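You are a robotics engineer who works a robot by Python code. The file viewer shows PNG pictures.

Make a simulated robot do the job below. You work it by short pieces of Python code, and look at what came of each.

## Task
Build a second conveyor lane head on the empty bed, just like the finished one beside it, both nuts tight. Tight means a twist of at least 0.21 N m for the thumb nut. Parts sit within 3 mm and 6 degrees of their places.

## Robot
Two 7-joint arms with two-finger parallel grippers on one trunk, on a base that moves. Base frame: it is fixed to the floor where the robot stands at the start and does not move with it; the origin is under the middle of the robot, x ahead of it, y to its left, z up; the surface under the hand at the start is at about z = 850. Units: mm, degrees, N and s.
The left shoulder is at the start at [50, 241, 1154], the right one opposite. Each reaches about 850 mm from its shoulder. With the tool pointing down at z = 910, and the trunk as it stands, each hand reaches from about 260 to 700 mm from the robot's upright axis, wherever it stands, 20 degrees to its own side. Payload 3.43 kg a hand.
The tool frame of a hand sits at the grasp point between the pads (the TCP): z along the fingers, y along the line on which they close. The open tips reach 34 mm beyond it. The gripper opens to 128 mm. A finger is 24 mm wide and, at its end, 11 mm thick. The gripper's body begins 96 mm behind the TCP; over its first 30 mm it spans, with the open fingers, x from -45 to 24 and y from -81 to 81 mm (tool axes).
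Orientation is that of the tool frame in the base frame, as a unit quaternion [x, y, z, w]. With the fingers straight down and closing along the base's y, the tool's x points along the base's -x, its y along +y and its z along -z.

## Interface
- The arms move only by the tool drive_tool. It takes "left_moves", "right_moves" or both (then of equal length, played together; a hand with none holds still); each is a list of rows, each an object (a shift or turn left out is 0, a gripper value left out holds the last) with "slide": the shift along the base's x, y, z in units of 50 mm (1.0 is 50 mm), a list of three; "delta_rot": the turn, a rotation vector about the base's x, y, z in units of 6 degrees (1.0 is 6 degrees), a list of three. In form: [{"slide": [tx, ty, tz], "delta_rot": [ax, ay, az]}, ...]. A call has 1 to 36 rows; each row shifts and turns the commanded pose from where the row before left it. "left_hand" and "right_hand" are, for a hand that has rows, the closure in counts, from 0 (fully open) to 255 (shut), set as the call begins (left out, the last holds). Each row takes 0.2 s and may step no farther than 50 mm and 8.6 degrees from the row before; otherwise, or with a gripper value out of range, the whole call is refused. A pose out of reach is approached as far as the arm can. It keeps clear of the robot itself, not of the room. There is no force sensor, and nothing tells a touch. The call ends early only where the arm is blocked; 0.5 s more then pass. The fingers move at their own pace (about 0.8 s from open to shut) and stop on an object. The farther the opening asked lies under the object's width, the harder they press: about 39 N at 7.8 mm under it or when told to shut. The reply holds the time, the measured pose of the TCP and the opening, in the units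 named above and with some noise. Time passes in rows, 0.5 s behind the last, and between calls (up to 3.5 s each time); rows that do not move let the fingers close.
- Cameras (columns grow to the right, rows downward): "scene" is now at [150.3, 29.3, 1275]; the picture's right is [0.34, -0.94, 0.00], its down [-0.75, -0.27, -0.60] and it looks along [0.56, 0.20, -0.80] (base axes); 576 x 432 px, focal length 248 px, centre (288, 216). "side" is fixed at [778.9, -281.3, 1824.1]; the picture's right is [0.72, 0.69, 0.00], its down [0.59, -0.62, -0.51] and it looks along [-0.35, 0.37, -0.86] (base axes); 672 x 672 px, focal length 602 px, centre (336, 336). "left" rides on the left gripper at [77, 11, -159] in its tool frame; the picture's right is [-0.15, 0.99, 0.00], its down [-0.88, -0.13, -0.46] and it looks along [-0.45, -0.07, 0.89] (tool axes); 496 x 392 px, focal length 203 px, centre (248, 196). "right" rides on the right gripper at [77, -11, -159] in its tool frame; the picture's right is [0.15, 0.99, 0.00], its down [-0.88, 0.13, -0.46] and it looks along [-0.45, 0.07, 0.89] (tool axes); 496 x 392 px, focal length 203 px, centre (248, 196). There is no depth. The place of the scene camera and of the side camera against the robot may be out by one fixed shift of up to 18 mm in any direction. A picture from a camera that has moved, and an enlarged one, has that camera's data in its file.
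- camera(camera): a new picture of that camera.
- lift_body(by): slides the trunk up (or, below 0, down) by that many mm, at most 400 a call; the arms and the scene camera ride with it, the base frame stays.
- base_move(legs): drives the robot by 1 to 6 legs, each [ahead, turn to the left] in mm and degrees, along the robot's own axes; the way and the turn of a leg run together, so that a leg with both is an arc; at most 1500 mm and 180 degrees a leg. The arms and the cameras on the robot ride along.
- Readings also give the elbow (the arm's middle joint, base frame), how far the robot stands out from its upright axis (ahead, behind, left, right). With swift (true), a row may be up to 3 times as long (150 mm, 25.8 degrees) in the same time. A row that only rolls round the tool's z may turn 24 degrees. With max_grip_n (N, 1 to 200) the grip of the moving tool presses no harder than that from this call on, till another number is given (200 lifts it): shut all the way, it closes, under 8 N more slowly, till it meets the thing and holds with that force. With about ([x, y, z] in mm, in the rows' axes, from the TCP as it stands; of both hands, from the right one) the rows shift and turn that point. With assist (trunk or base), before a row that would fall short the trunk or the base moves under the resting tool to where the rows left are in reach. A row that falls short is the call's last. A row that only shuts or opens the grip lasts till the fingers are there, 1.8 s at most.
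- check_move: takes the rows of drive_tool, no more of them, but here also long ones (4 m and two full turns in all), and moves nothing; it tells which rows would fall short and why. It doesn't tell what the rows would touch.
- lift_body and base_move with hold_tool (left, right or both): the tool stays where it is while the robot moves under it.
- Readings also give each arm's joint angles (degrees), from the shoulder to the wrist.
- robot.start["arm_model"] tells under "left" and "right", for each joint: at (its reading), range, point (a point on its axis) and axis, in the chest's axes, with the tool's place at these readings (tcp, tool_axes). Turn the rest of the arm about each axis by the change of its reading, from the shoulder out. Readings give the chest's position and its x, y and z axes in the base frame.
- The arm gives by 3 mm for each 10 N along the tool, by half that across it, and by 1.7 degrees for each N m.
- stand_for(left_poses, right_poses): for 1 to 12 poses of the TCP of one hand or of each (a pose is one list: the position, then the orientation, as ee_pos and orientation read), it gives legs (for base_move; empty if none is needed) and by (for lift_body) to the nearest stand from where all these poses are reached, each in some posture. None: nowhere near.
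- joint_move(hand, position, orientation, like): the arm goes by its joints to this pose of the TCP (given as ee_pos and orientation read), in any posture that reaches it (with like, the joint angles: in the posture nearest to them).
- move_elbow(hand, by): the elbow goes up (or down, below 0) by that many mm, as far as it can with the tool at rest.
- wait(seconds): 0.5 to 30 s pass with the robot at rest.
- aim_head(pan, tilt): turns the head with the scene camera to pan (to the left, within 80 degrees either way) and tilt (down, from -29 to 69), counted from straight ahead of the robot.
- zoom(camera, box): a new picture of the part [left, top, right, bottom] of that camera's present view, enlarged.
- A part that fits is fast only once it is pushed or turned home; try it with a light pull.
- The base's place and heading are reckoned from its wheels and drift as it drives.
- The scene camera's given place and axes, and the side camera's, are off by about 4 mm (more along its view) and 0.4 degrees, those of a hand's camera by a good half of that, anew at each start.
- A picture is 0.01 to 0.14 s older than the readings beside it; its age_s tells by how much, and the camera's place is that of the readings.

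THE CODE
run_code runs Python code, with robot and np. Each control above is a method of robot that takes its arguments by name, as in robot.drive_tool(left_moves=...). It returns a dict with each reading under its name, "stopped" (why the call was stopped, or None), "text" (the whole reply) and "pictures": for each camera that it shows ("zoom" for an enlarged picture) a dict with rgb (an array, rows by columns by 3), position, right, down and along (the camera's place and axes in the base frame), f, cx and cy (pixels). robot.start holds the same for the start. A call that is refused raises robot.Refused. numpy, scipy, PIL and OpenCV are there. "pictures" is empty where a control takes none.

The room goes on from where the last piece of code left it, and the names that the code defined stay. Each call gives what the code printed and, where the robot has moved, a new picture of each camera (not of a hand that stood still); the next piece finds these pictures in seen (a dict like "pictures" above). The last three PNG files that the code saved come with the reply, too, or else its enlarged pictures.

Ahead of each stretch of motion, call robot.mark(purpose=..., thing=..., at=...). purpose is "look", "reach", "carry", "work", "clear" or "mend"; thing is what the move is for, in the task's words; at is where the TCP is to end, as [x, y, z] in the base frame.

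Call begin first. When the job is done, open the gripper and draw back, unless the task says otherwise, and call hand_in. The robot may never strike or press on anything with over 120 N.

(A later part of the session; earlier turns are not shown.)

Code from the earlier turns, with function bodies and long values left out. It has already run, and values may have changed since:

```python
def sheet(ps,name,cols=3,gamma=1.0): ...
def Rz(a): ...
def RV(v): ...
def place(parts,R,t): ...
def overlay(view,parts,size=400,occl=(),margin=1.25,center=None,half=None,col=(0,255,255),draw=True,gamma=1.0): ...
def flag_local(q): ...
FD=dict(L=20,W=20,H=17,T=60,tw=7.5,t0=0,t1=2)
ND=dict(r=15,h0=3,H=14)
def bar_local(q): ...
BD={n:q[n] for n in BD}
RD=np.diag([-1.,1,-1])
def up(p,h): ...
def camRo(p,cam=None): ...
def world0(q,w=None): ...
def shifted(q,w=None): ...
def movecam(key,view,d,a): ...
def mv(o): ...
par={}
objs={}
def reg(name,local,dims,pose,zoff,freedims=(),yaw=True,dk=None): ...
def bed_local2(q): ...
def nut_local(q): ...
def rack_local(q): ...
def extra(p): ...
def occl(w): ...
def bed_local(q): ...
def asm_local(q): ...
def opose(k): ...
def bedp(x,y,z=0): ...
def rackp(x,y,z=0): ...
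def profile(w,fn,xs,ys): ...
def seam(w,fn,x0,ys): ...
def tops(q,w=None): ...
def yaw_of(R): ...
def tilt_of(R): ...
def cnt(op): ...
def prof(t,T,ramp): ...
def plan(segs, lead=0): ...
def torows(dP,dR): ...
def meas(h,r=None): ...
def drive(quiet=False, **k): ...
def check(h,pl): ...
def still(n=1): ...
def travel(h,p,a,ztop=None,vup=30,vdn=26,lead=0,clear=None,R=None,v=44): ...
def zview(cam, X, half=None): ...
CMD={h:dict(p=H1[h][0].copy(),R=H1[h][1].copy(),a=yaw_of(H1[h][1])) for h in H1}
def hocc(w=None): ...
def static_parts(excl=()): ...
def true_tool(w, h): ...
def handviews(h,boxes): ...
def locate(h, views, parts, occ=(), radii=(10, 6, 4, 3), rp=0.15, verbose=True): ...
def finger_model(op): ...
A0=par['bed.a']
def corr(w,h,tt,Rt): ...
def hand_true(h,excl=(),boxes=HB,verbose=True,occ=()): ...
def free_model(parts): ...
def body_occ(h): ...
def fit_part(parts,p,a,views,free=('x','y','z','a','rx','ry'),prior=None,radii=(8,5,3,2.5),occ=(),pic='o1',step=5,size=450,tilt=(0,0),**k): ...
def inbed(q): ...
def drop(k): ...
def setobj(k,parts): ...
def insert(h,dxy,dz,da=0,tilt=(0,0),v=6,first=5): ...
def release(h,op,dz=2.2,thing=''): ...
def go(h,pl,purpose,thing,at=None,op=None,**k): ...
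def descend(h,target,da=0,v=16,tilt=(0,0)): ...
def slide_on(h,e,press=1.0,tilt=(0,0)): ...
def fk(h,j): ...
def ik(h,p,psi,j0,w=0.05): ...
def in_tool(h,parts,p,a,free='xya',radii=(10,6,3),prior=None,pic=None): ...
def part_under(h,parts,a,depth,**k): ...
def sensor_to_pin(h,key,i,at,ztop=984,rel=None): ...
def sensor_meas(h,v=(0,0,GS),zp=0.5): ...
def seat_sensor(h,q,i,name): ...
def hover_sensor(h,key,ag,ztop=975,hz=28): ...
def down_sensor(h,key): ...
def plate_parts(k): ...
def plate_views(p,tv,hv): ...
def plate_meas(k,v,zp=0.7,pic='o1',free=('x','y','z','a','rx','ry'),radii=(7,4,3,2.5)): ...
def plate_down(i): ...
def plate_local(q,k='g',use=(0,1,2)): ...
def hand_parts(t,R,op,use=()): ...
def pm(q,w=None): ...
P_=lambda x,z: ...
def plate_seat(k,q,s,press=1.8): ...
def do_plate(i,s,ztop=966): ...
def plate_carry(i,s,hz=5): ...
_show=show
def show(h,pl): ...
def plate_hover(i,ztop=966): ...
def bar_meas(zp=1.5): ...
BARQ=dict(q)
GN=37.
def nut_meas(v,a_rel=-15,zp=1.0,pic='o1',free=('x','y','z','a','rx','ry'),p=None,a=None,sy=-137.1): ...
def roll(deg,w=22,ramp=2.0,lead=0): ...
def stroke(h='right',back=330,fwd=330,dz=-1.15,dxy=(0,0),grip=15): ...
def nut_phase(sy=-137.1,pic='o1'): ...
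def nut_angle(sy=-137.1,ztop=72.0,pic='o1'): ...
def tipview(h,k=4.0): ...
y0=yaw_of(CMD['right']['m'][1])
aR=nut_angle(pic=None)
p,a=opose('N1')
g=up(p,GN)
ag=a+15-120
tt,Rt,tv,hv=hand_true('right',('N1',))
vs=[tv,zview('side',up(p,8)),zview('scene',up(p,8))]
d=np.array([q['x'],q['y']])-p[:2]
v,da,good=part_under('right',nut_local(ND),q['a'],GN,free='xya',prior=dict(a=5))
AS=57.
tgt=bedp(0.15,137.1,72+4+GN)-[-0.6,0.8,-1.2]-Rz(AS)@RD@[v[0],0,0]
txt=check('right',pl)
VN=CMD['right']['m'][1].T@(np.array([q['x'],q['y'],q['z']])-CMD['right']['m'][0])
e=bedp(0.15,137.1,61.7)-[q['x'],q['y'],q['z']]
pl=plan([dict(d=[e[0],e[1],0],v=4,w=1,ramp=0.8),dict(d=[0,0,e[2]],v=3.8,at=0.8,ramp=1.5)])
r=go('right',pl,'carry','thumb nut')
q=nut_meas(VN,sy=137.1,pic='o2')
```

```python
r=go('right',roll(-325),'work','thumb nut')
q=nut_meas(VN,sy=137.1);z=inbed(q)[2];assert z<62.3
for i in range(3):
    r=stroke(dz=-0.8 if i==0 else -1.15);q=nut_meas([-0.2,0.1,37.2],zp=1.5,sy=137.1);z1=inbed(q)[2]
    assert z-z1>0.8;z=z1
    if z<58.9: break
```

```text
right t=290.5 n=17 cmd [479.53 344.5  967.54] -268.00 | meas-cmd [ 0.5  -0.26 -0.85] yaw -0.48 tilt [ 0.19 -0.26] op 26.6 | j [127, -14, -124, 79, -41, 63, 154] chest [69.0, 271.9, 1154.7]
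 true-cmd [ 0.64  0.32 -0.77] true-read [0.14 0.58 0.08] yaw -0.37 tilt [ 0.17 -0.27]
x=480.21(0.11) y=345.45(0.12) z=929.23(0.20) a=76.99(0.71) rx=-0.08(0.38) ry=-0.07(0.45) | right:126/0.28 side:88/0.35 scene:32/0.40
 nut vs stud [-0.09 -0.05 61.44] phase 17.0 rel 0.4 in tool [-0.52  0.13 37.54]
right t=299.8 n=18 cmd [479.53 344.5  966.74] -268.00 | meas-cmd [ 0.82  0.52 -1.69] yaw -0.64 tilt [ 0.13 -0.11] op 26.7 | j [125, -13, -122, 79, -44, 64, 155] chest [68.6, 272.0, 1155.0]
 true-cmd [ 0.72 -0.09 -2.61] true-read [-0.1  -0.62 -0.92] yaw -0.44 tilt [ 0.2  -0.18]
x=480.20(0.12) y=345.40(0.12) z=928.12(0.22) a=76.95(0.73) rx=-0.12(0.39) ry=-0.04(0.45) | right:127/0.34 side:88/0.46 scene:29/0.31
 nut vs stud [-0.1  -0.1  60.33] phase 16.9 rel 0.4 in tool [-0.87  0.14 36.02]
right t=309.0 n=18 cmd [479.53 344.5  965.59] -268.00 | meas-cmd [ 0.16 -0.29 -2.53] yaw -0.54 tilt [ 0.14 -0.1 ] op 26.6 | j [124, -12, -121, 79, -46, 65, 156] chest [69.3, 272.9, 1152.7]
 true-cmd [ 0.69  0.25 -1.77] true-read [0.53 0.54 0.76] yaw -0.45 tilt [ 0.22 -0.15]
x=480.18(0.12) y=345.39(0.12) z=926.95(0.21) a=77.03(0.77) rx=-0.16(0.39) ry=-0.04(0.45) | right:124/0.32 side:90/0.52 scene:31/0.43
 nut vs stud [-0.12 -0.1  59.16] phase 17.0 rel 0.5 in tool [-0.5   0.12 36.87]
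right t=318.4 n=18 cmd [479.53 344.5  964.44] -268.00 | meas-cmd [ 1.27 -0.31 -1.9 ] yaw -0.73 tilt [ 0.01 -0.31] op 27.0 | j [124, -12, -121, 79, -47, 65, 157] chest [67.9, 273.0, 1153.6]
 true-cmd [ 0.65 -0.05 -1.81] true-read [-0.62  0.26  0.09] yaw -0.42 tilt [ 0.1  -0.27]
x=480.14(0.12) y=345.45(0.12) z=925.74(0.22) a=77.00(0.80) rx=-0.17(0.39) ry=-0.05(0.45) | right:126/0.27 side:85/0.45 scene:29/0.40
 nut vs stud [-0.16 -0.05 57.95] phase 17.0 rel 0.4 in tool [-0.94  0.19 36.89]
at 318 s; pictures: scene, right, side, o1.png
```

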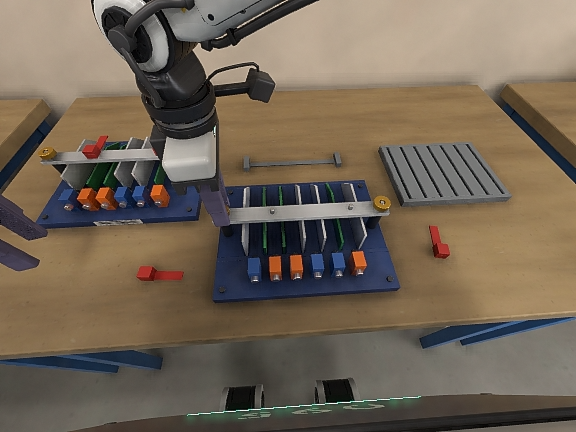

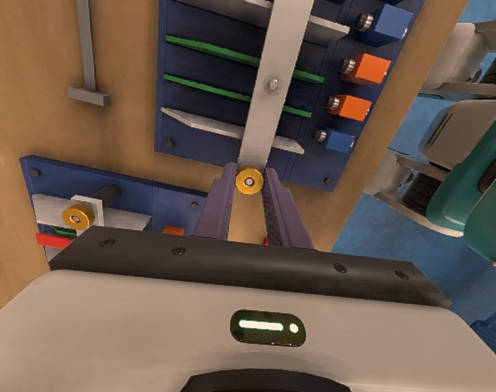

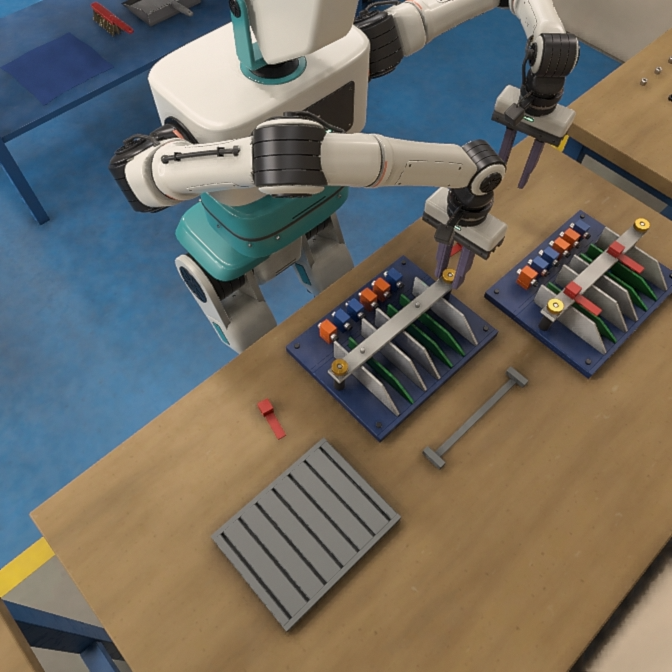

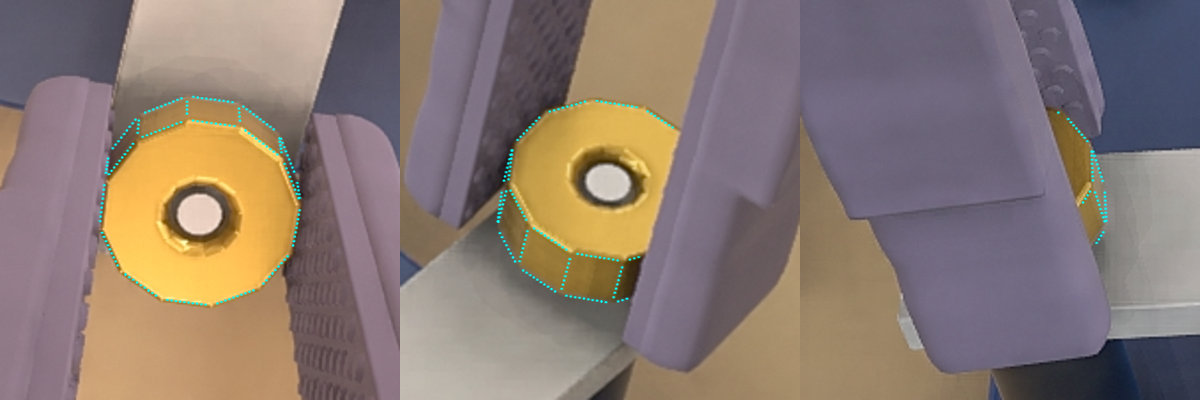

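```python
dP,dR=roll(300,lead=1);dP[-1]=[0,0,0.2]
go('right',(dP,dR),'work','thumb nut',op=37)
r=go('right',roll(-135,w=15,lead=1),'work','thumb nut',op=0,max_grip_n=26)
def rel_of(a): return (a-yaw_of(CMD['right']['m'][1]))%30-15
a_=nut_angle(sy=137.1,ztop=71.8)
for i in range(3):
    lag=(yaw_of(CMD['right']['m'][1])-CMD['right']['a']+180)%360-180
    if abs(rel_of(a_))>3 or lag>0.45: break
    r=go('right',roll(-45,w=7,ramp=1.2),'work','thumb nut')
    a_=nut_angle(sy=137.1,ztop=71.8)
```

```text
right t=322.4 n=17 cmd [479.53 344.5  964.64] 32.00 | meas-cmd [ 0.34 -0.2  -1.71] yaw -0.51 tilt [0.16 0.11] op 37.6 | j [100, -5, -93, 79, -80, 88, -132] chest [67.7, 272.1, 1151.9]
right t=325.7 n=12 cmd [479.53 344.5  964.64] -103.00 | meas-cmd [-1.06  1.12 -2.06] yaw -0.55 tilt [ 0.51 -0.33] op 26.3 | j [107, -6, -102, 80, -71, 80, 1] chest [69.6, 274.4, 1154.5]
 true-cmd [ 0.71  1.72 -1.02] true-read [1.77 0.6  1.04] yaw -0.30 tilt [ 0.33 -0.28]
 phase 1.7 rel 0.0 fit 0.132 vs 0.195
right t=327.5 n=8 cmd [479.53 344.5  964.64] -148.00 | meas-cmd [ 2.26  1.46 -0.57] yaw -0.32 tilt [ 0.33 -0.54] op 26.3 | j [110, -7, -105, 79, -67, 77, 45] chest [69.4, 274.0, 1154.5]
 true-cmd [ 1.05  1.59 -0.95] true-read [-1.21  0.12 -0.38] yaw -0.20 tilt [ 0.16 -0.42]
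 phase 17.6 rel 0.8 fit 0.080 vs 0.182
right t=329.3 n=8 cmd [479.53 344.5  964.64] -193.00 | meas-cmd [ 0.67  0.36 -1.14] yaw -0.13 tilt [ 0.03 -0.38] op 26.3 | j [115, -8, -110, 79, -60, 73, 88] chest [69.7, 274.2, 1154.3]
 true-cmd [ 0.76  0.99 -1.05] true-read [0.09 0.62 0.1 ] yaw 0.02 tilt [ 0.06 -0.39]
 phase 5.0 rel 3.0 fit 0.110 vs 0.178
right t=331.1 n=8 cmd [479.53 344.5  964.64] -238.00 | meas-cmd [-0.53  2.36 -0.49] yaw 0.01 tilt [ 0.2  -0.18] op 27.2 | j [119, -10, -116, 79, -54, 69, 130] chest [69.4, 274.3, 1154.3]
 true-cmd [-0.05  2.06 -0.86] true-read [ 0.48 -0.3  -0.37] yaw 0.17 tilt [ 0.25 -0.21]
 phase 29.4 rel 12.2 fit 0.032 vs 0.174
at 331 s; pictures: scene, right, side, o1.png
```

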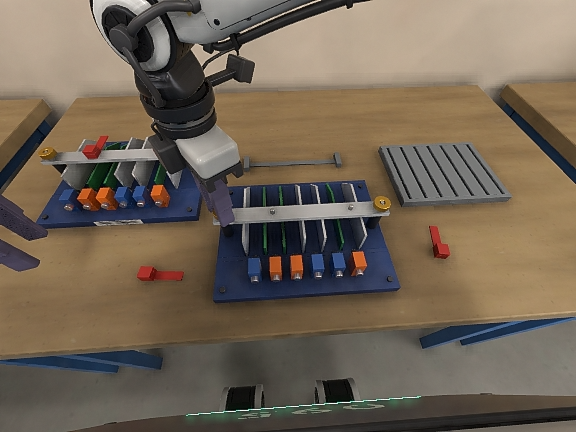

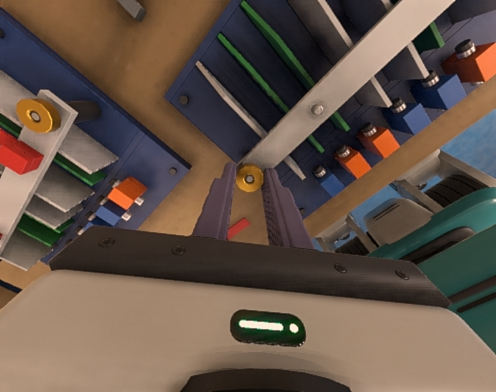

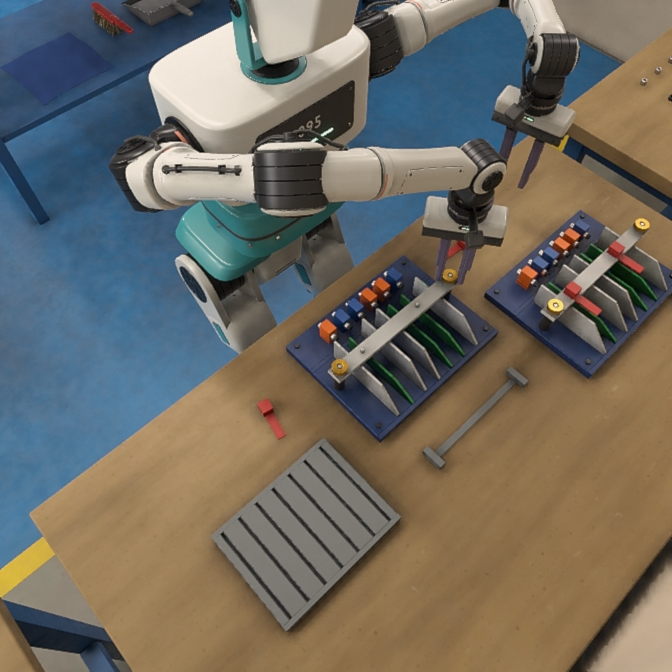

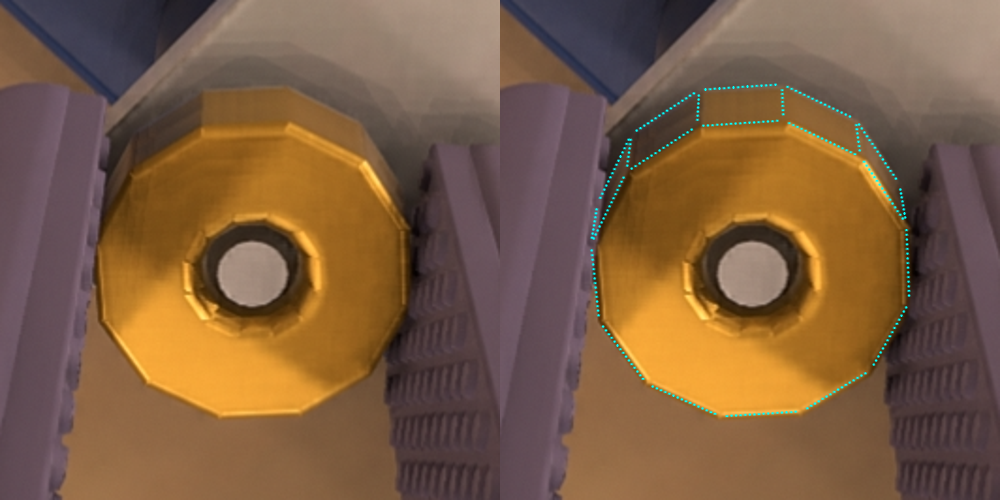

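```python
r=go('right',roll(-22,w=4,ramp=1.2),'work','thumb nut')
a_=nut_angle(sy=137.1,ztop=71.8,pic='o2')
y0=yaw_of(CMD['right']['m'][1])
print('turned',(29.4-a_)%30)
assert (29.4-a_+5)%30-5<9
robot.mark(purpose='clear',thing='thumb nut',at=CMD['right']['p'].tolist())
r=drive(right=still(1),right_op=40)
aL=nut_angle(sy=137.1,ztop=71.8);print('spring-back',y0-yaw_of(CMD['right']['m'][1]))
```

```text
right t=332.7 n=7 cmd [479.53 344.5  964.64] -260.00 | meas-cmd [ 0.56  0.69 -1.31] yaw 0.01 tilt [ 0.14 -0.37] op 26.6 | j [122, -11, -118, 79, -50, 67, 150] chest [69.3, 274.1, 1154.4]
 true-cmd [ 0.51  0.92 -0.76] true-read [-0.06  0.24  0.55] yaw 0.08 tilt [ 0.22 -0.38]
 phase 28.3 rel 3.2 fit 0.037 vs 0.172
turned 1.0710267513180511
right t=333.5 n=1 cmd [479.53 344.5  964.64] -260.00 | meas-cmd [-1.02 -0.79  0.09] yaw -0.59 tilt [-0.19 -0.06] op 40.6 | j [122, -11, -119, 79, -49, 67, 150] chest [67.9, 273.1, 1154.5]
 true-cmd [-0.57  0.02 -0.75] true-read [ 0.45  0.81 -0.84] yaw -0.43 tilt [-0.15 -0.13]
 phase 27.8 rel 3.2 fit 0.022 vs 0.165
spring-back 0.5100497404049236
at 333 s; pictures: scene, right, side, o2.png, o1.png
```

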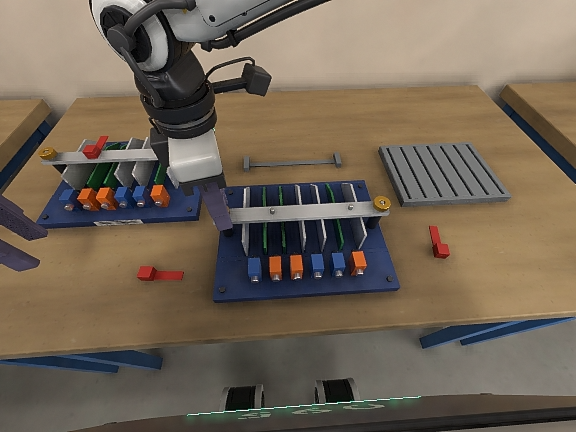

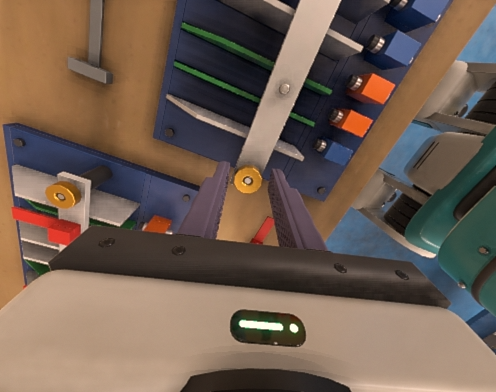

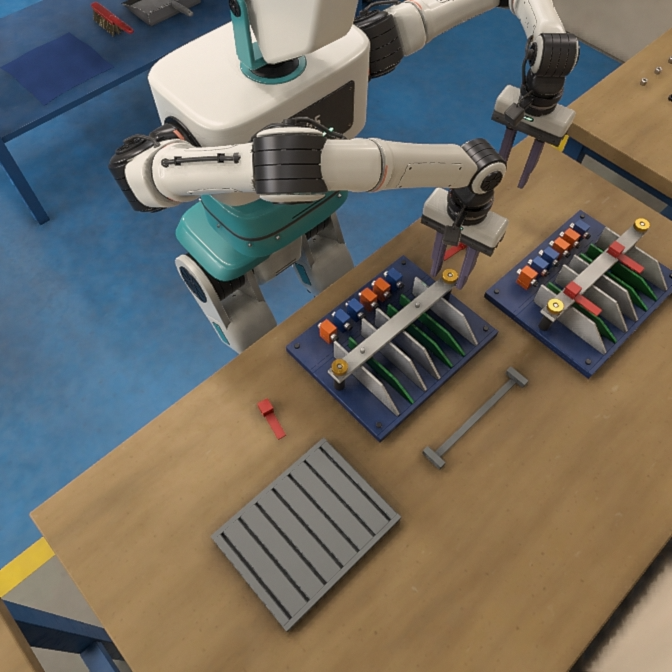

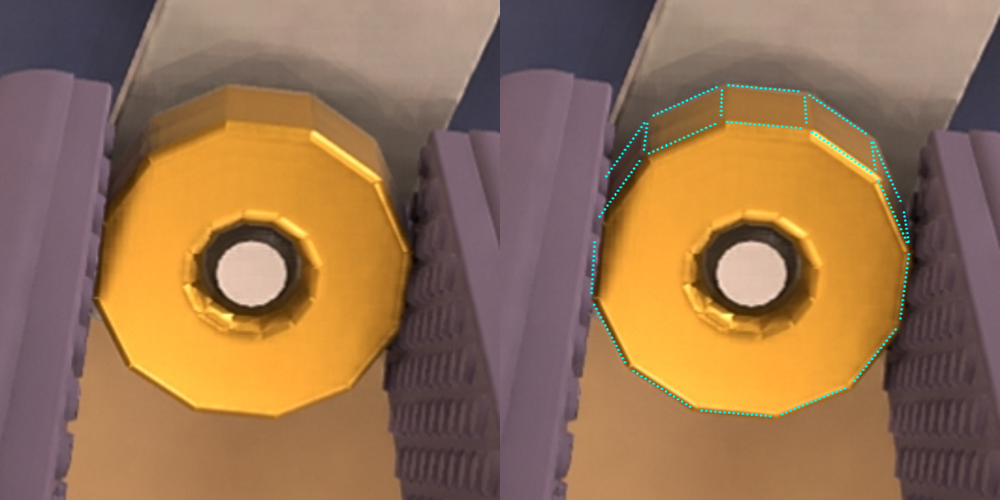

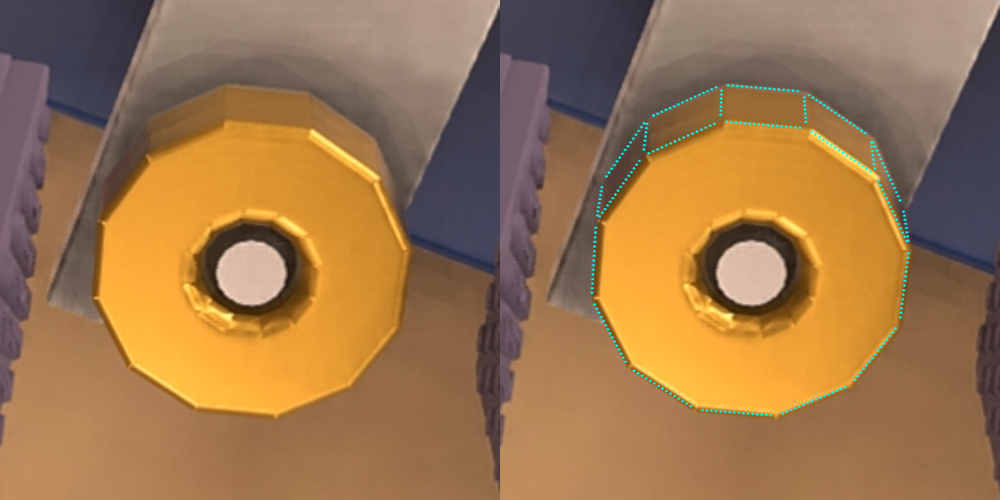

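```python
setobj('nutL',place(nut_local(ND),Rz(aL),bedp(0.15,137.1,57.7)))
FD.update(L=21.8,W=19.7,H=17.5,T=59.9);GF=38.
def flag_fetch(h,key,ag,ztop,off):
    p,a=opose(key);g=up(p,GF)
    pl=travel(h,up(g,24)-off,ag,ztop=ztop,vup=22,vdn=24,clear=1.4,v=42);_show(h,pl)
    go(h,pl,'reach','red flag',g,op=36 if h=='right' else None)
    tt,Rt,tv,hv=hand_true(h,(key,),verbose=False)
    vs=[tv,zview('side',up(p,8)),zview('scene',up(p,8))]
    q=fit_part(flag_local(FD),p,a,vs,free='xya',pic='o2',size=350);d=np.array([q['x'],q['y']])-p[:2];print(d,q['a']-a);assert np.abs(d).max()<1
    go(h,descend(h,[q['x'],q['y'],p[2]+GF],v=9,da=(q['a']-yaw_of(Rt)+90)%180-90),'reach','red flag')
    v,da,good=part_under(h,flag_local(FD),q['a'],GF,free='xya');assert good>0.5 and np.abs(v[:2]).max()<2.5
    return v
def bar_now():
    p=np.array([BARQ['x'],BARQ['y'],BARQ['z']])
    vs=[zview(c,p+Rz(A0)@[0,y,0]) for c in('side','scene') for y in(-105,-20,90)]
    oc=[x for n in objs if n[:3] in('nut','flg') for x in objs[n][0](par)]
    q=fit_part(bar_local(BD),p,BARQ['a'],vs,free='xyza',occ=oc,pic=None,radii=(4,3,2.5));print(' bar',inbed(q),q['a']-A0);return q
v=flag_fetch('right','FR',par['FR.a']-180,990,np.array([-1.5,0,-1.0]))
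BARQ.update(bar_now());setobj('bar',place(bar_local(BD),Rz(BARQ['a']),[BARQ['x'],BARQ['y'],BARQ['z']]))
def barp(y,z=0): return np.array([BARQ['x'],BARQ['y'],BARQ['z']])+Rz(BARQ['a'])@[0,y,z+0.25]
def flag_meas(h,v,y,zp=0.7):
    tt,Rt,tv,hv=hand_true(h,(),verbose=False);p=tt+Rt@v
    ex=corr(handviews(h,[[186,70,310,168]])[0],h,tt,Rt)
    vs=[tv,zview('side',up(p,8)+[15,0,0]),zview('scene',up(p,8)),ex]
    oc=[x for n in objs if n[:3] in('nut','flg') for x in objs[n][0](par)]
    q=fit_part(flag_local(FD),p,A0,vs,prior=dict(z=zp,a=2),occ=oc,pic=None)
    m=free_model(flag_local(FD))(q);sheet([overlay(w,m,400,hocc(),gamma=0.8) for w in vs[:3]],'o1',3)
    c=np.array([q['x'],q['y'],q['z']]);print(' flag vs pin',Rz(-A0)@(c-barp(y)),'yaw %.2f'%(q['a']-A0),'in tool',Rt.T@(c-tt));return q
tgt=barp(-85,GF+16)-[-0.7,0.3,-1.0]-Rz(A0-180)@RD@[v[0],0,0]
pl=travel('right',tgt,A0-180+0.3,ztop=994,vup=32,vdn=10,clear=2.4,v=38);_show('right',pl)
r=drive(right=still(1),right_op=0,max_grip_n=30);drop('FR')
r=go('right',pl,'carry','red flag',barp(-85,GF))
q=flag_meas('right',[v[0],0,GF],-85)
```

```text
[[480, 345, 974, -260], [478, 338, 990, -259], [472, 311, 990, -254], [464, 271, 990, -248], [455, 230, 990, -241], [446, 190, 990, -235], [438, 149, 990, -228], [429, 109, 990, -221], [420, 68, 990, -215], [412, 28, 990, -208], [403, -12, 990, -201], [398, -39, 989, -197], [396, -44, 976, -196], [396, -44, 954, -196], [396, -44, 931, -196], [396, -44, 916, -196], [396, -44, 913, -196]]
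right t=337.2 n=17 cmd [396.38 -44.1  912.79] -196.24 | meas-cmd [-1.47  1.19 -0.49] yaw -0.41 tilt [ 0.02 -0.08] op 36.8 | j [119, 68, -124, 128, -86, 78, 69] chest [68.4, 272.3, 1156.9]
 true-cmd [-2.14  1.22 -2.21] true-read [-0.67  0.03 -1.72] yaw -0.40 tilt [ 0.12 -0.07]
x=394.97(0.07) y=-43.98(0.07) a=-16.30(0.12) | right:122/0.77 side:138/0.30 scene:95/0.22
[0.08 0.12] -0.058771385468538995
right t=338.7 n=5 cmd [397.1 -45.2 890. ] -195.90 | meas-cmd [-0.61  0.35 -1.42] yaw -0.39 tilt [ 0.07 -0.1 ] op 36.8 | j [112, 69, -122, 127, -91, 76, 69] chest [70.3, 272.4, 1157.9]
x=396.01(0.11) y=-44.47(0.08) a=-15.61(0.28) | right:152/0.65
 in tool [-0.63 -0.16 38.  ] rel yaw -179.31 good 0.89
x=471.90(0.03) y=209.36(0.07) z=924.99(0.05) a=-3.84(0.02) | side:147/0.43 side:187/0.39 side:131/0.37 scene:88/0.17 scene:112/0.15 scene:98/0.28
 bar [ 0.85  0.71 57.2 ] -0.010632770512996714
[[397, -45, 894, -196], [397, -45, 913, -196], [397, -45, 943, -196], [397, -45, 973, -196], [402, -32, 991, -195], [415, -3, 994, -193], [429, 31, 994, -190], [443, 65, 994, -188], [457, 99, 994, -185], [466, 120, 992, -184], [468, 124, 983, -184], [468, 124, 980, -184]]
right t=340.0 n=1 cmd [397.1 -45.2 890. ] -195.90 | meas-cmd [-1.27  0.12 -0.51] yaw -0.40 tilt [-0.02 -0.01] op 19.4 | j [112, 69, -122, 127, -91, 76, 68] chest [70.1, 272.5, 1158.0]
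right t=342.9 n=12 cmd [467.54 124.21 980.24] -183.53 | meas-cmd [ 0.63  1.79 -1.77] yaw -0.72 tilt [-0.03 -0.02] op 19.4 | j [114, 33, -108, 110, -72, 80, 72] chest [68.4, 272.4, 1157.2]
 true-cmd [-1.08  1.03 -0.57] true-read [-1.72 -0.76  1.2 ] yaw -0.71 tilt [0.12 0.14]
x=466.05(0.07) y=125.21(0.08) z=940.48(0.12) a=-4.23(0.12) rx=-0.24(0.34) ry=0.13(0.23) | right:122/0.42 side:158/0.40 scene:56/0.82 right:173/0.32
 flag vs pin [-0.21  0.65 15.24] yaw -0.41 in tool [-0.31  0.13 39.19]
at 343 s; pictures: scene, right, side, o2.png, o1.png
```

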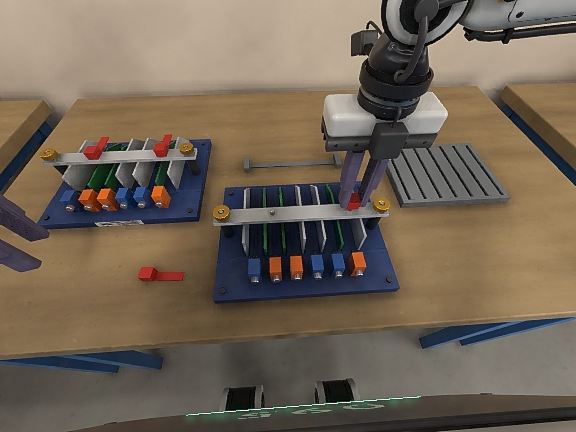

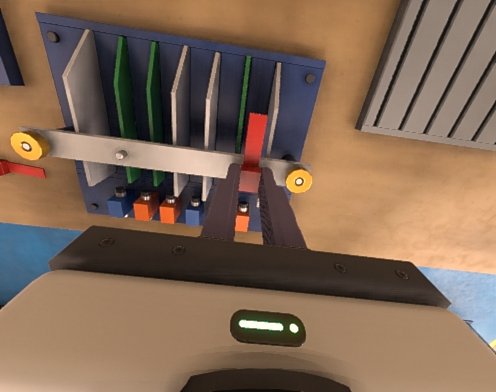

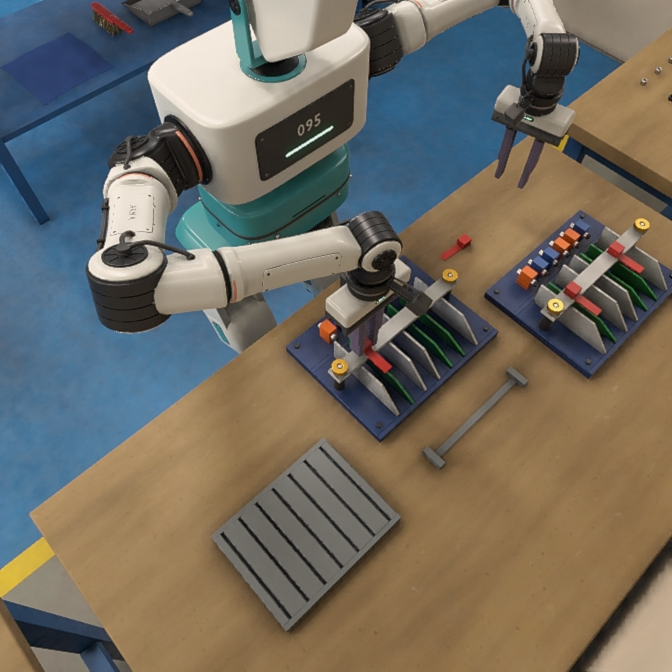

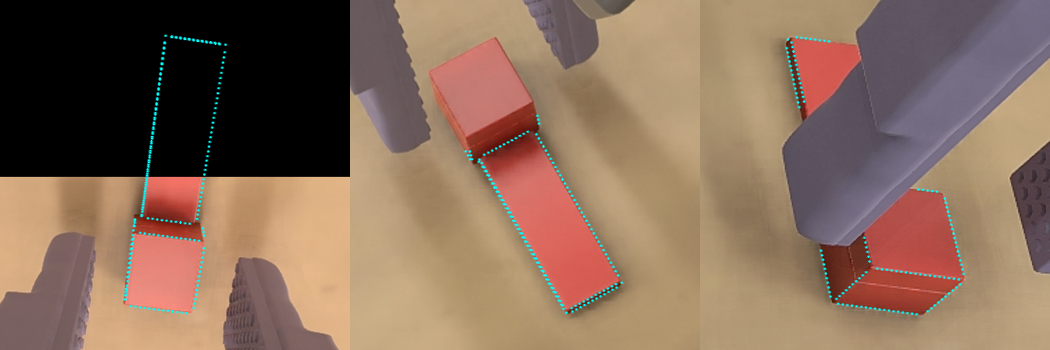

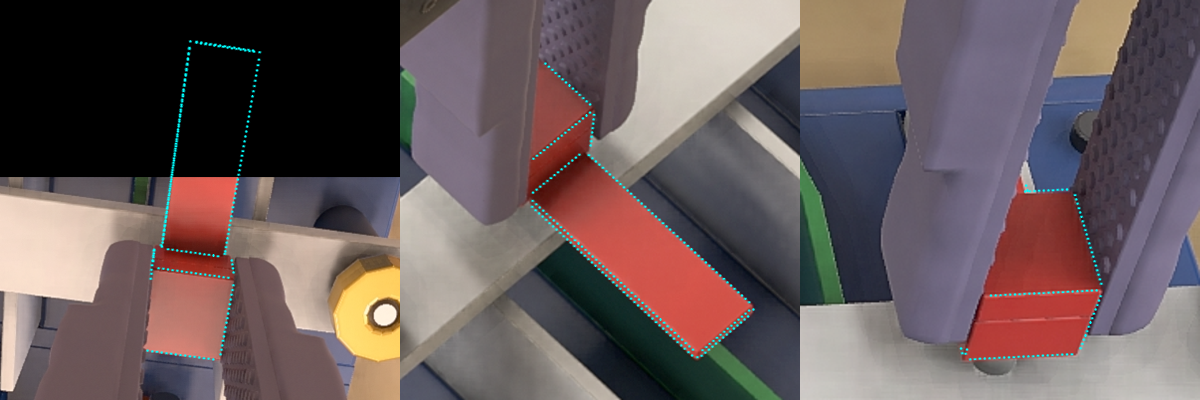

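```python
def flag_seat(h,q,y,name):
    c=np.array([q['x'],q['y'],q['z']]);e=barp(y)-c;assert np.abs(e[:2]).max()<3.5
    v=CMD[h]['m'][1].T@(c-CMD[h]['m'][0])
    go(h,insert(h,e[:2],-e[2]+2.5,A0-q['a'],v=5),'carry','red flag')
    q=flag_meas(h,v,y,zp=2);c=np.array([q['x'],q['y'],q['z']])
    assert abs((c-barp(y))[2])<0.9,'not seated'
    setobj(name,place(flag_local(FD),Rz(q['a']),c));release(h,32,thing='red flag')
flag_seat('right',q,-85,'flgR')
pl=travel('right',[440,-130,1010],A0-180,ztop=1010,vup=24,clear=1.4,v=40);_show('right',pl)
r=go('right',pl,'clear','red flag')
```

```text
right t=344.4 n=6 cmd [467.71 123.54 962.5 ] -183.12 | meas-cmd [-1.15  0.61  2.35] yaw -0.73 tilt [ 0.04 -0.11] op 19.4 | j [113, 33, -109, 110, -74, 78, 72] chest [68.3, 272.6, 1157.3]
 true-cmd [-0.99  0.65  2.43] true-read [0.16 0.04 0.08] yaw -0.64 tilt [ 0.21 -0.11]
x=466.47(0.07) y=124.26(0.08) z=925.60(0.13) a=-3.80(0.12) rx=-0.17(0.34) ry=-0.28(0.25) | right:120/0.41 side:157/0.37 scene:52/0.71 right:173/0.42
 flag vs pin [ 0.27 -0.28  0.36] yaw 0.02 in tool [-0.32  0.1  39.33]
right t=345.0 n=1 cmd [467.71 123.54 964.7 ] -183.12 | meas-cmd [-1.59 -0.8  -2.72] yaw -0.62 tilt [ 0.03 -0.16] op 32.2 | j [113, 33, -109, 111, -74, 78, 72] chest [68.3, 272.3, 1157.1]
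[[468, 124, 969, -183], [468, 124, 987, -183], [468, 123, 1006, -183], [466, 112, 1010, -183], [463, 81, 1010, -183], [459, 44, 1010, -183], [455, 7, 1010, -183], [451, -31, 1010, -184], [447, -68, 1010, -184], [443, -104, 1010, -184], [440, -126, 1010, -184], [440, -130, 1010, -184]]
right t=347.8 n=12 cmd [ 440. -130. 1010.] -183.83 | meas-cmd [-0.95 -0.57 -0.36] yaw -0.48 tilt [-0.04 -0.12] op 32.2 | j [121, 73, -110, 110, -79, 96, 36] chest [68.9, 272.1, 1158.9]
at 348 s; pictures: scene, right, side, o1.png
```

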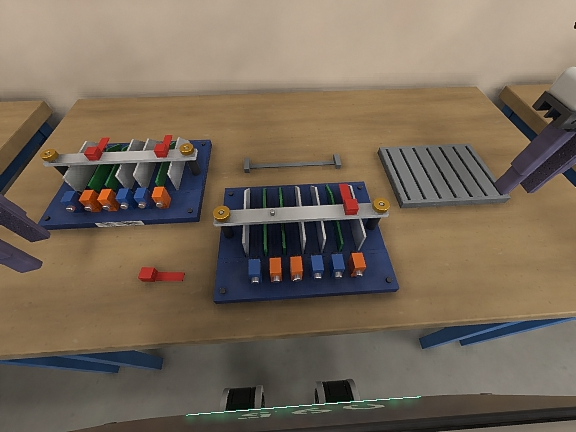

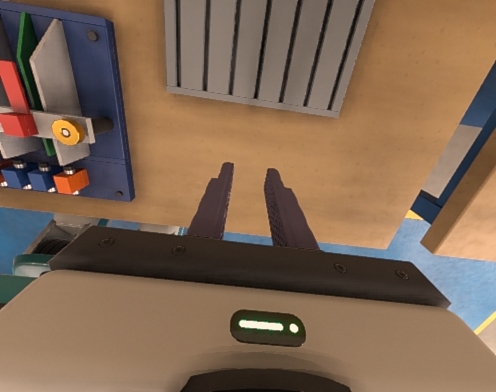

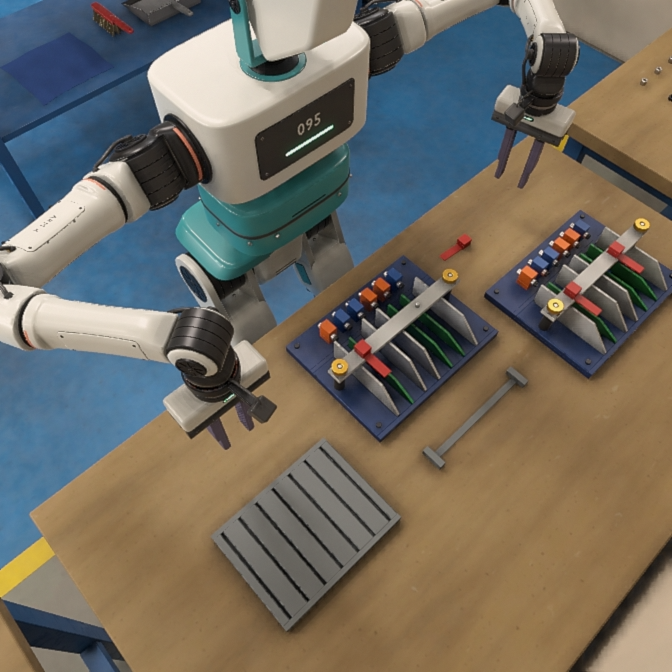

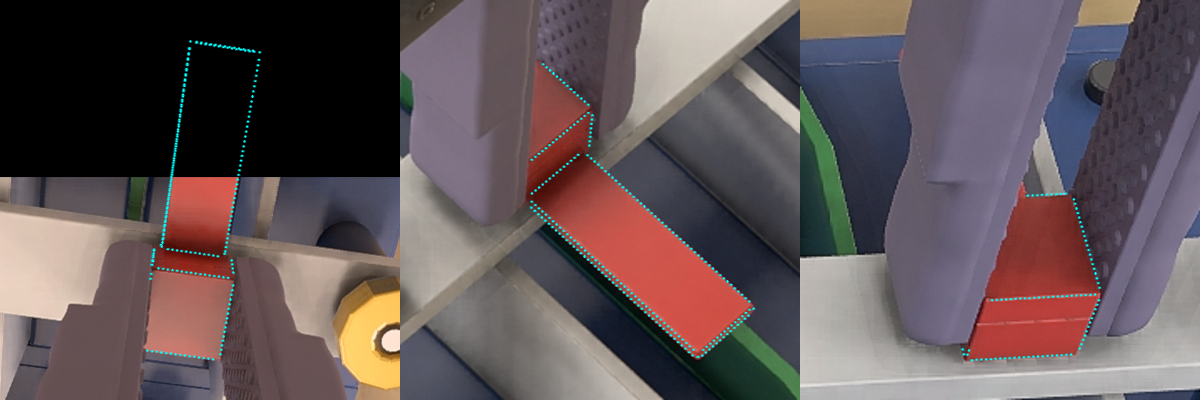

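```python
p,a=opose('FL');g=up(p,GF);c=CMD['left'];hov=up(g,24)
pl=plan([dict(d=[hov[0]-c['p'][0],hov[1]-c['p'][1],0],r=[0,0,a+180-c['a']],v=30),dict(d=[0,0,hov[2]-c['p'][2]],v=20,at=1.0)]);_show('left',pl)
go('left',pl,'reach','red flag',g)
tt,Rt,tv,hv=hand_true('left',('FL',),verbose=False)
vs=[tv,zview('side',up(p,8)),zview('scene',up(p,8))]
q=fit_part(flag_local(FD),p,a,vs,free='xya',pic='o2',size=350);d=np.array([q['x'],q['y']])-p[:2];print(d,q['a']-a);assert np.abs(d).max()<1
go('left',descend('left',[q['x'],q['y'],p[2]+GF],v=9,da=(q['a']-yaw_of(Rt)+90)%180-90),'reach','red flag')
v,da,good=part_under('left',flag_local(FD),q['a'],GF,free='xya');assert good>0.5 and np.abs(v[:2]).max()<2.5
tgt=barp(51,GF+16)-[-0.8,-1.0,-0.3]-Rz(A0+180)@RD@[v[0],0,0]
pl=travel('left',tgt,A0+180,ztop=996,vup=32,vdn=10,clear=2.6,v=38);_show('left',pl)
txt=check('left',pl);assert txt.startswith('every'),txt
r=drive(left=still(1),left_op=0,max_grip_n=30);drop('FL')
r=go('left',pl,'carry','red flag',barp(51,GF))
q=flag_meas('left',[v[0],0,GF],51)
```

```text
[[430, 597, 992, 99], [428, 580, 990, 97], [426, 553, 980, 92], [424, 525, 962, 87], [422, 500, 943, 83], [422, 490, 925, 81], [422, 489, 914, 81], [422, 489, 912, 81]]
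left t=349.7 n=8 cmd [421.53 489.04 911.79] 81.18 | meas-cmd [ 0.58 -0.71  0.59] yaw 0.25 tilt [-0.2   0.16] op 37.6 | j [108, 62, -113, 132, -88, 79, -27] chest [68.8, 272.0, 1159.4]
 true-cmd [-1.49 -0.54 -0.02] true-read [-2.07  0.17 -0.6 ] yaw 0.10 tilt [-0.11  0.2 ]
x=421.45(0.06) y=489.16(0.06) a=-98.62(0.12) | left:122/0.98 side:154/0.42 scene:203/0.35
[-0.08  0.12] 0.1973702067268306
left t=351.0 n=5 cmd [422.94 489.71 887.81] 81.28 | meas-cmd [-0.51  0.22 -0.7 ] yaw 0.21 tilt [-0.18  0.16] op 37.6 | j [105, 62, -115, 131, -92, 77, -27] chest [68.9, 272.0, 1159.4]
x=422.04(0.10) y=489.66(0.09) a=-98.64(0.36) | left:131/0.63
 in tool [ 0.18  0.26 38.  ] rel yaw 179.87 good 0.90
[[423, 490, 891, 81], [423, 490, 911, 81], [423, 490, 942, 81], [423, 489, 972, 82], [425, 481, 992, 85], [429, 463, 996, 92], [434, 443, 996, 101], [438, 423, 996, 109], [443, 403, 996, 117], [448, 384, 996, 125], [452, 364, 996, 134], [457, 344, 996, 142], [461, 324, 996, 150], [466, 305, 996, 158], [470, 285, 996, 166], [474, 268, 996, 173], [476, 262, 991, 176], [476, 261, 982, 176], [476, 261, 980, 176]]
left t=352.2 n=1 cmd [422.94 489.71 887.81] 81.28 | meas-cmd [-0.52  0.24 -0.79] yaw 0.22 tilt [-0.17  0.16] op 19.0 | j [105, 62, -115, 131, -92, 76, -27] chest [68.8, 272.1, 1159.4]
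left t=356.3 n=19 cmd [475.93 261.26 979.54] 176.17 | meas-cmd [ 0.24 -0.37 -0.41] yaw 0.14 tilt [ 0.16 -0.08] op 19.0 | j [116, 14, -110, 99, -66, 74, 78] chest [68.2, 273.7, 1158.0]
 true-cmd [-0.54 -1.84 -0.4 ] true-read [-0.78 -1.47  0.01] yaw -0.01 tilt [ 0.17 -0.05]
x=475.92(0.07) y=259.92(0.07) z=941.65(0.12) a=-4.32(0.11) rx=-0.28(0.30) ry=-0.01(0.20) | left:127/0.73 side:136/0.33 scene:147/0.56 left:179/0.62
 flag vs pin [ 0.62 -0.28 16.41] yaw -0.49 in tool [ 0.47 -0.42 37.5 ]
at 356 s; pictures: scene, left, side, o2.png, o1.png
```

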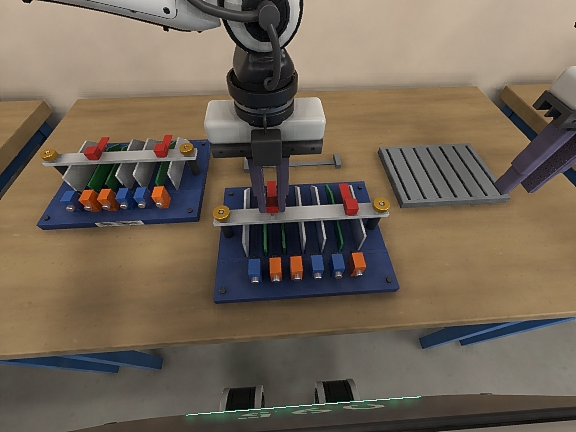

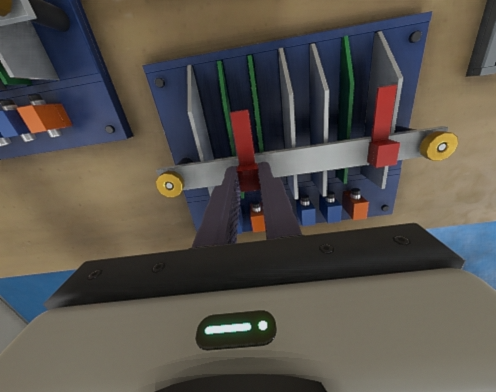

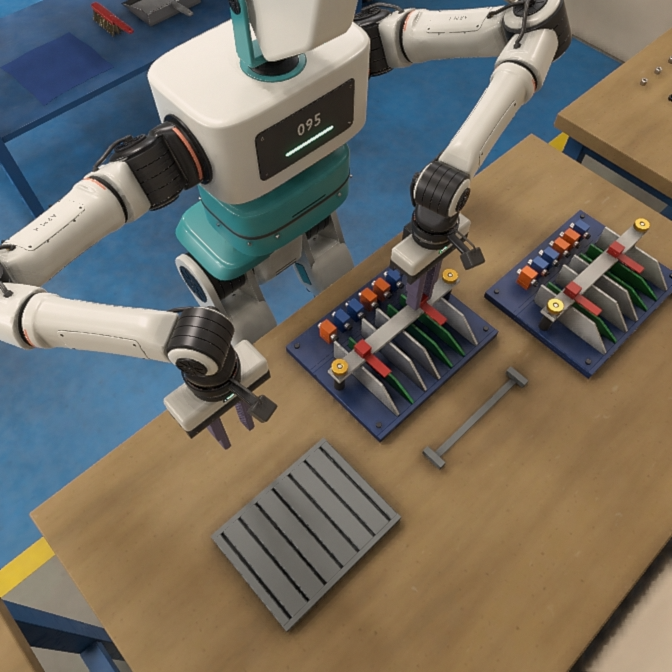

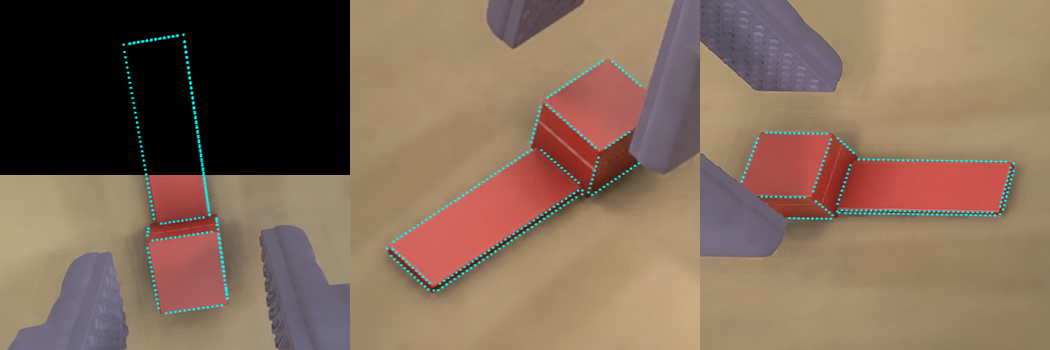

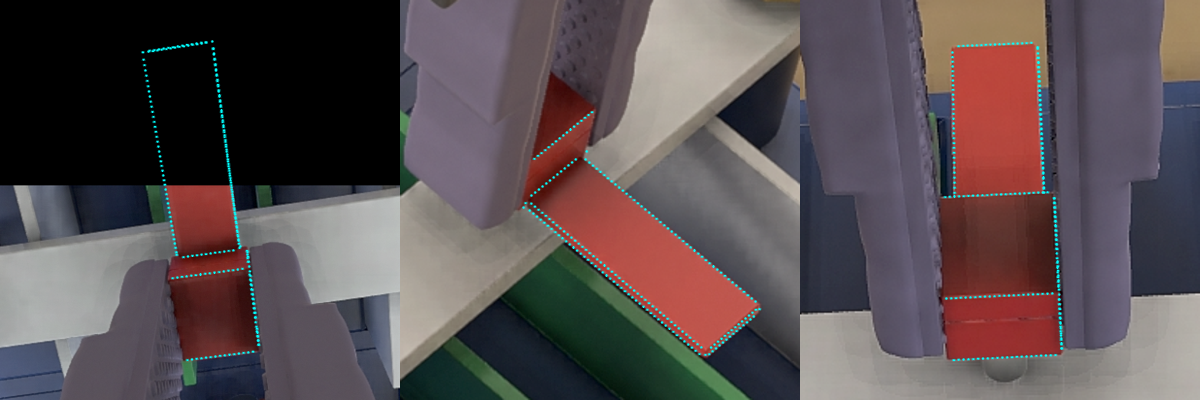

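```python
flag_seat('left',q,51,'flgL')
pl=travel('left',[420,600,1030],A0+180,ztop=1030,vup=26,clear=1.6,v=42);_show('left',pl)
r=go('left',pl,'clear','red flag')
```

```text
left t=357.6 n=6 cmd [475.33 261.58 960.64] 176.67 | meas-cmd [0.43 0.61 3.45] yaw 0.04 tilt [-0.09 -0.22] op 19.0 | j [115, 14, -111, 100, -68, 72, 79] chest [67.8, 273.9, 1158.1]
 true-cmd [-0.43 -1.75  2.32] true-read [-0.86 -2.36 -1.13] yaw -0.07 tilt [ 0.04 -0.18]
x=475.49(0.07) y=260.21(0.07) z=925.63(0.13) a=-3.87(0.11) rx=-0.33(0.33) ry=-0.12(0.21) | left:131/0.80 side:136/0.39 scene:126/1.03 left:179/0.61
 flag vs pin [ 0.18 -0.02  0.39] yaw -0.05 in tool [ 0.46 -0.37 37.33]
left t=358.3 n=1 cmd [475.33 261.58 962.84] 176.67 | meas-cmd [-0.8   0.41  0.62] yaw -0.07 tilt [-0.07 -0.1 ] op 32.2 | j [115, 14, -111, 100, -68, 72, 79] chest [68.0, 273.7, 1157.9]
[[475, 262, 966, 177], [475, 262, 980, 177], [475, 262, 1004, 177], [475, 262, 1023, 177], [474, 271, 1030, 177], [469, 300, 1030, 177], [463, 339, 1030, 177], [456, 378, 1030, 176], [450, 417, 1030, 176], [443, 456, 1030, 176], [437, 495, 1030, 176], [431, 535, 1030, 176], [425, 572, 1030, 176], [421, 596, 1030, 176], [420, 600, 1030, 176]]
left t=361.6 n=15 cmd [ 420.  600. 1030.] 176.17 | meas-cmd [-2.22 -1.    0.59] yaw -0.11 tilt [-0.14 -0.13] op 32.2 | j [134, 81, -114, 125, -73, 102, 45] chest [68.2, 272.4, 1157.2]
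at 362 s; pictures: scene, left, side, o1.png
```

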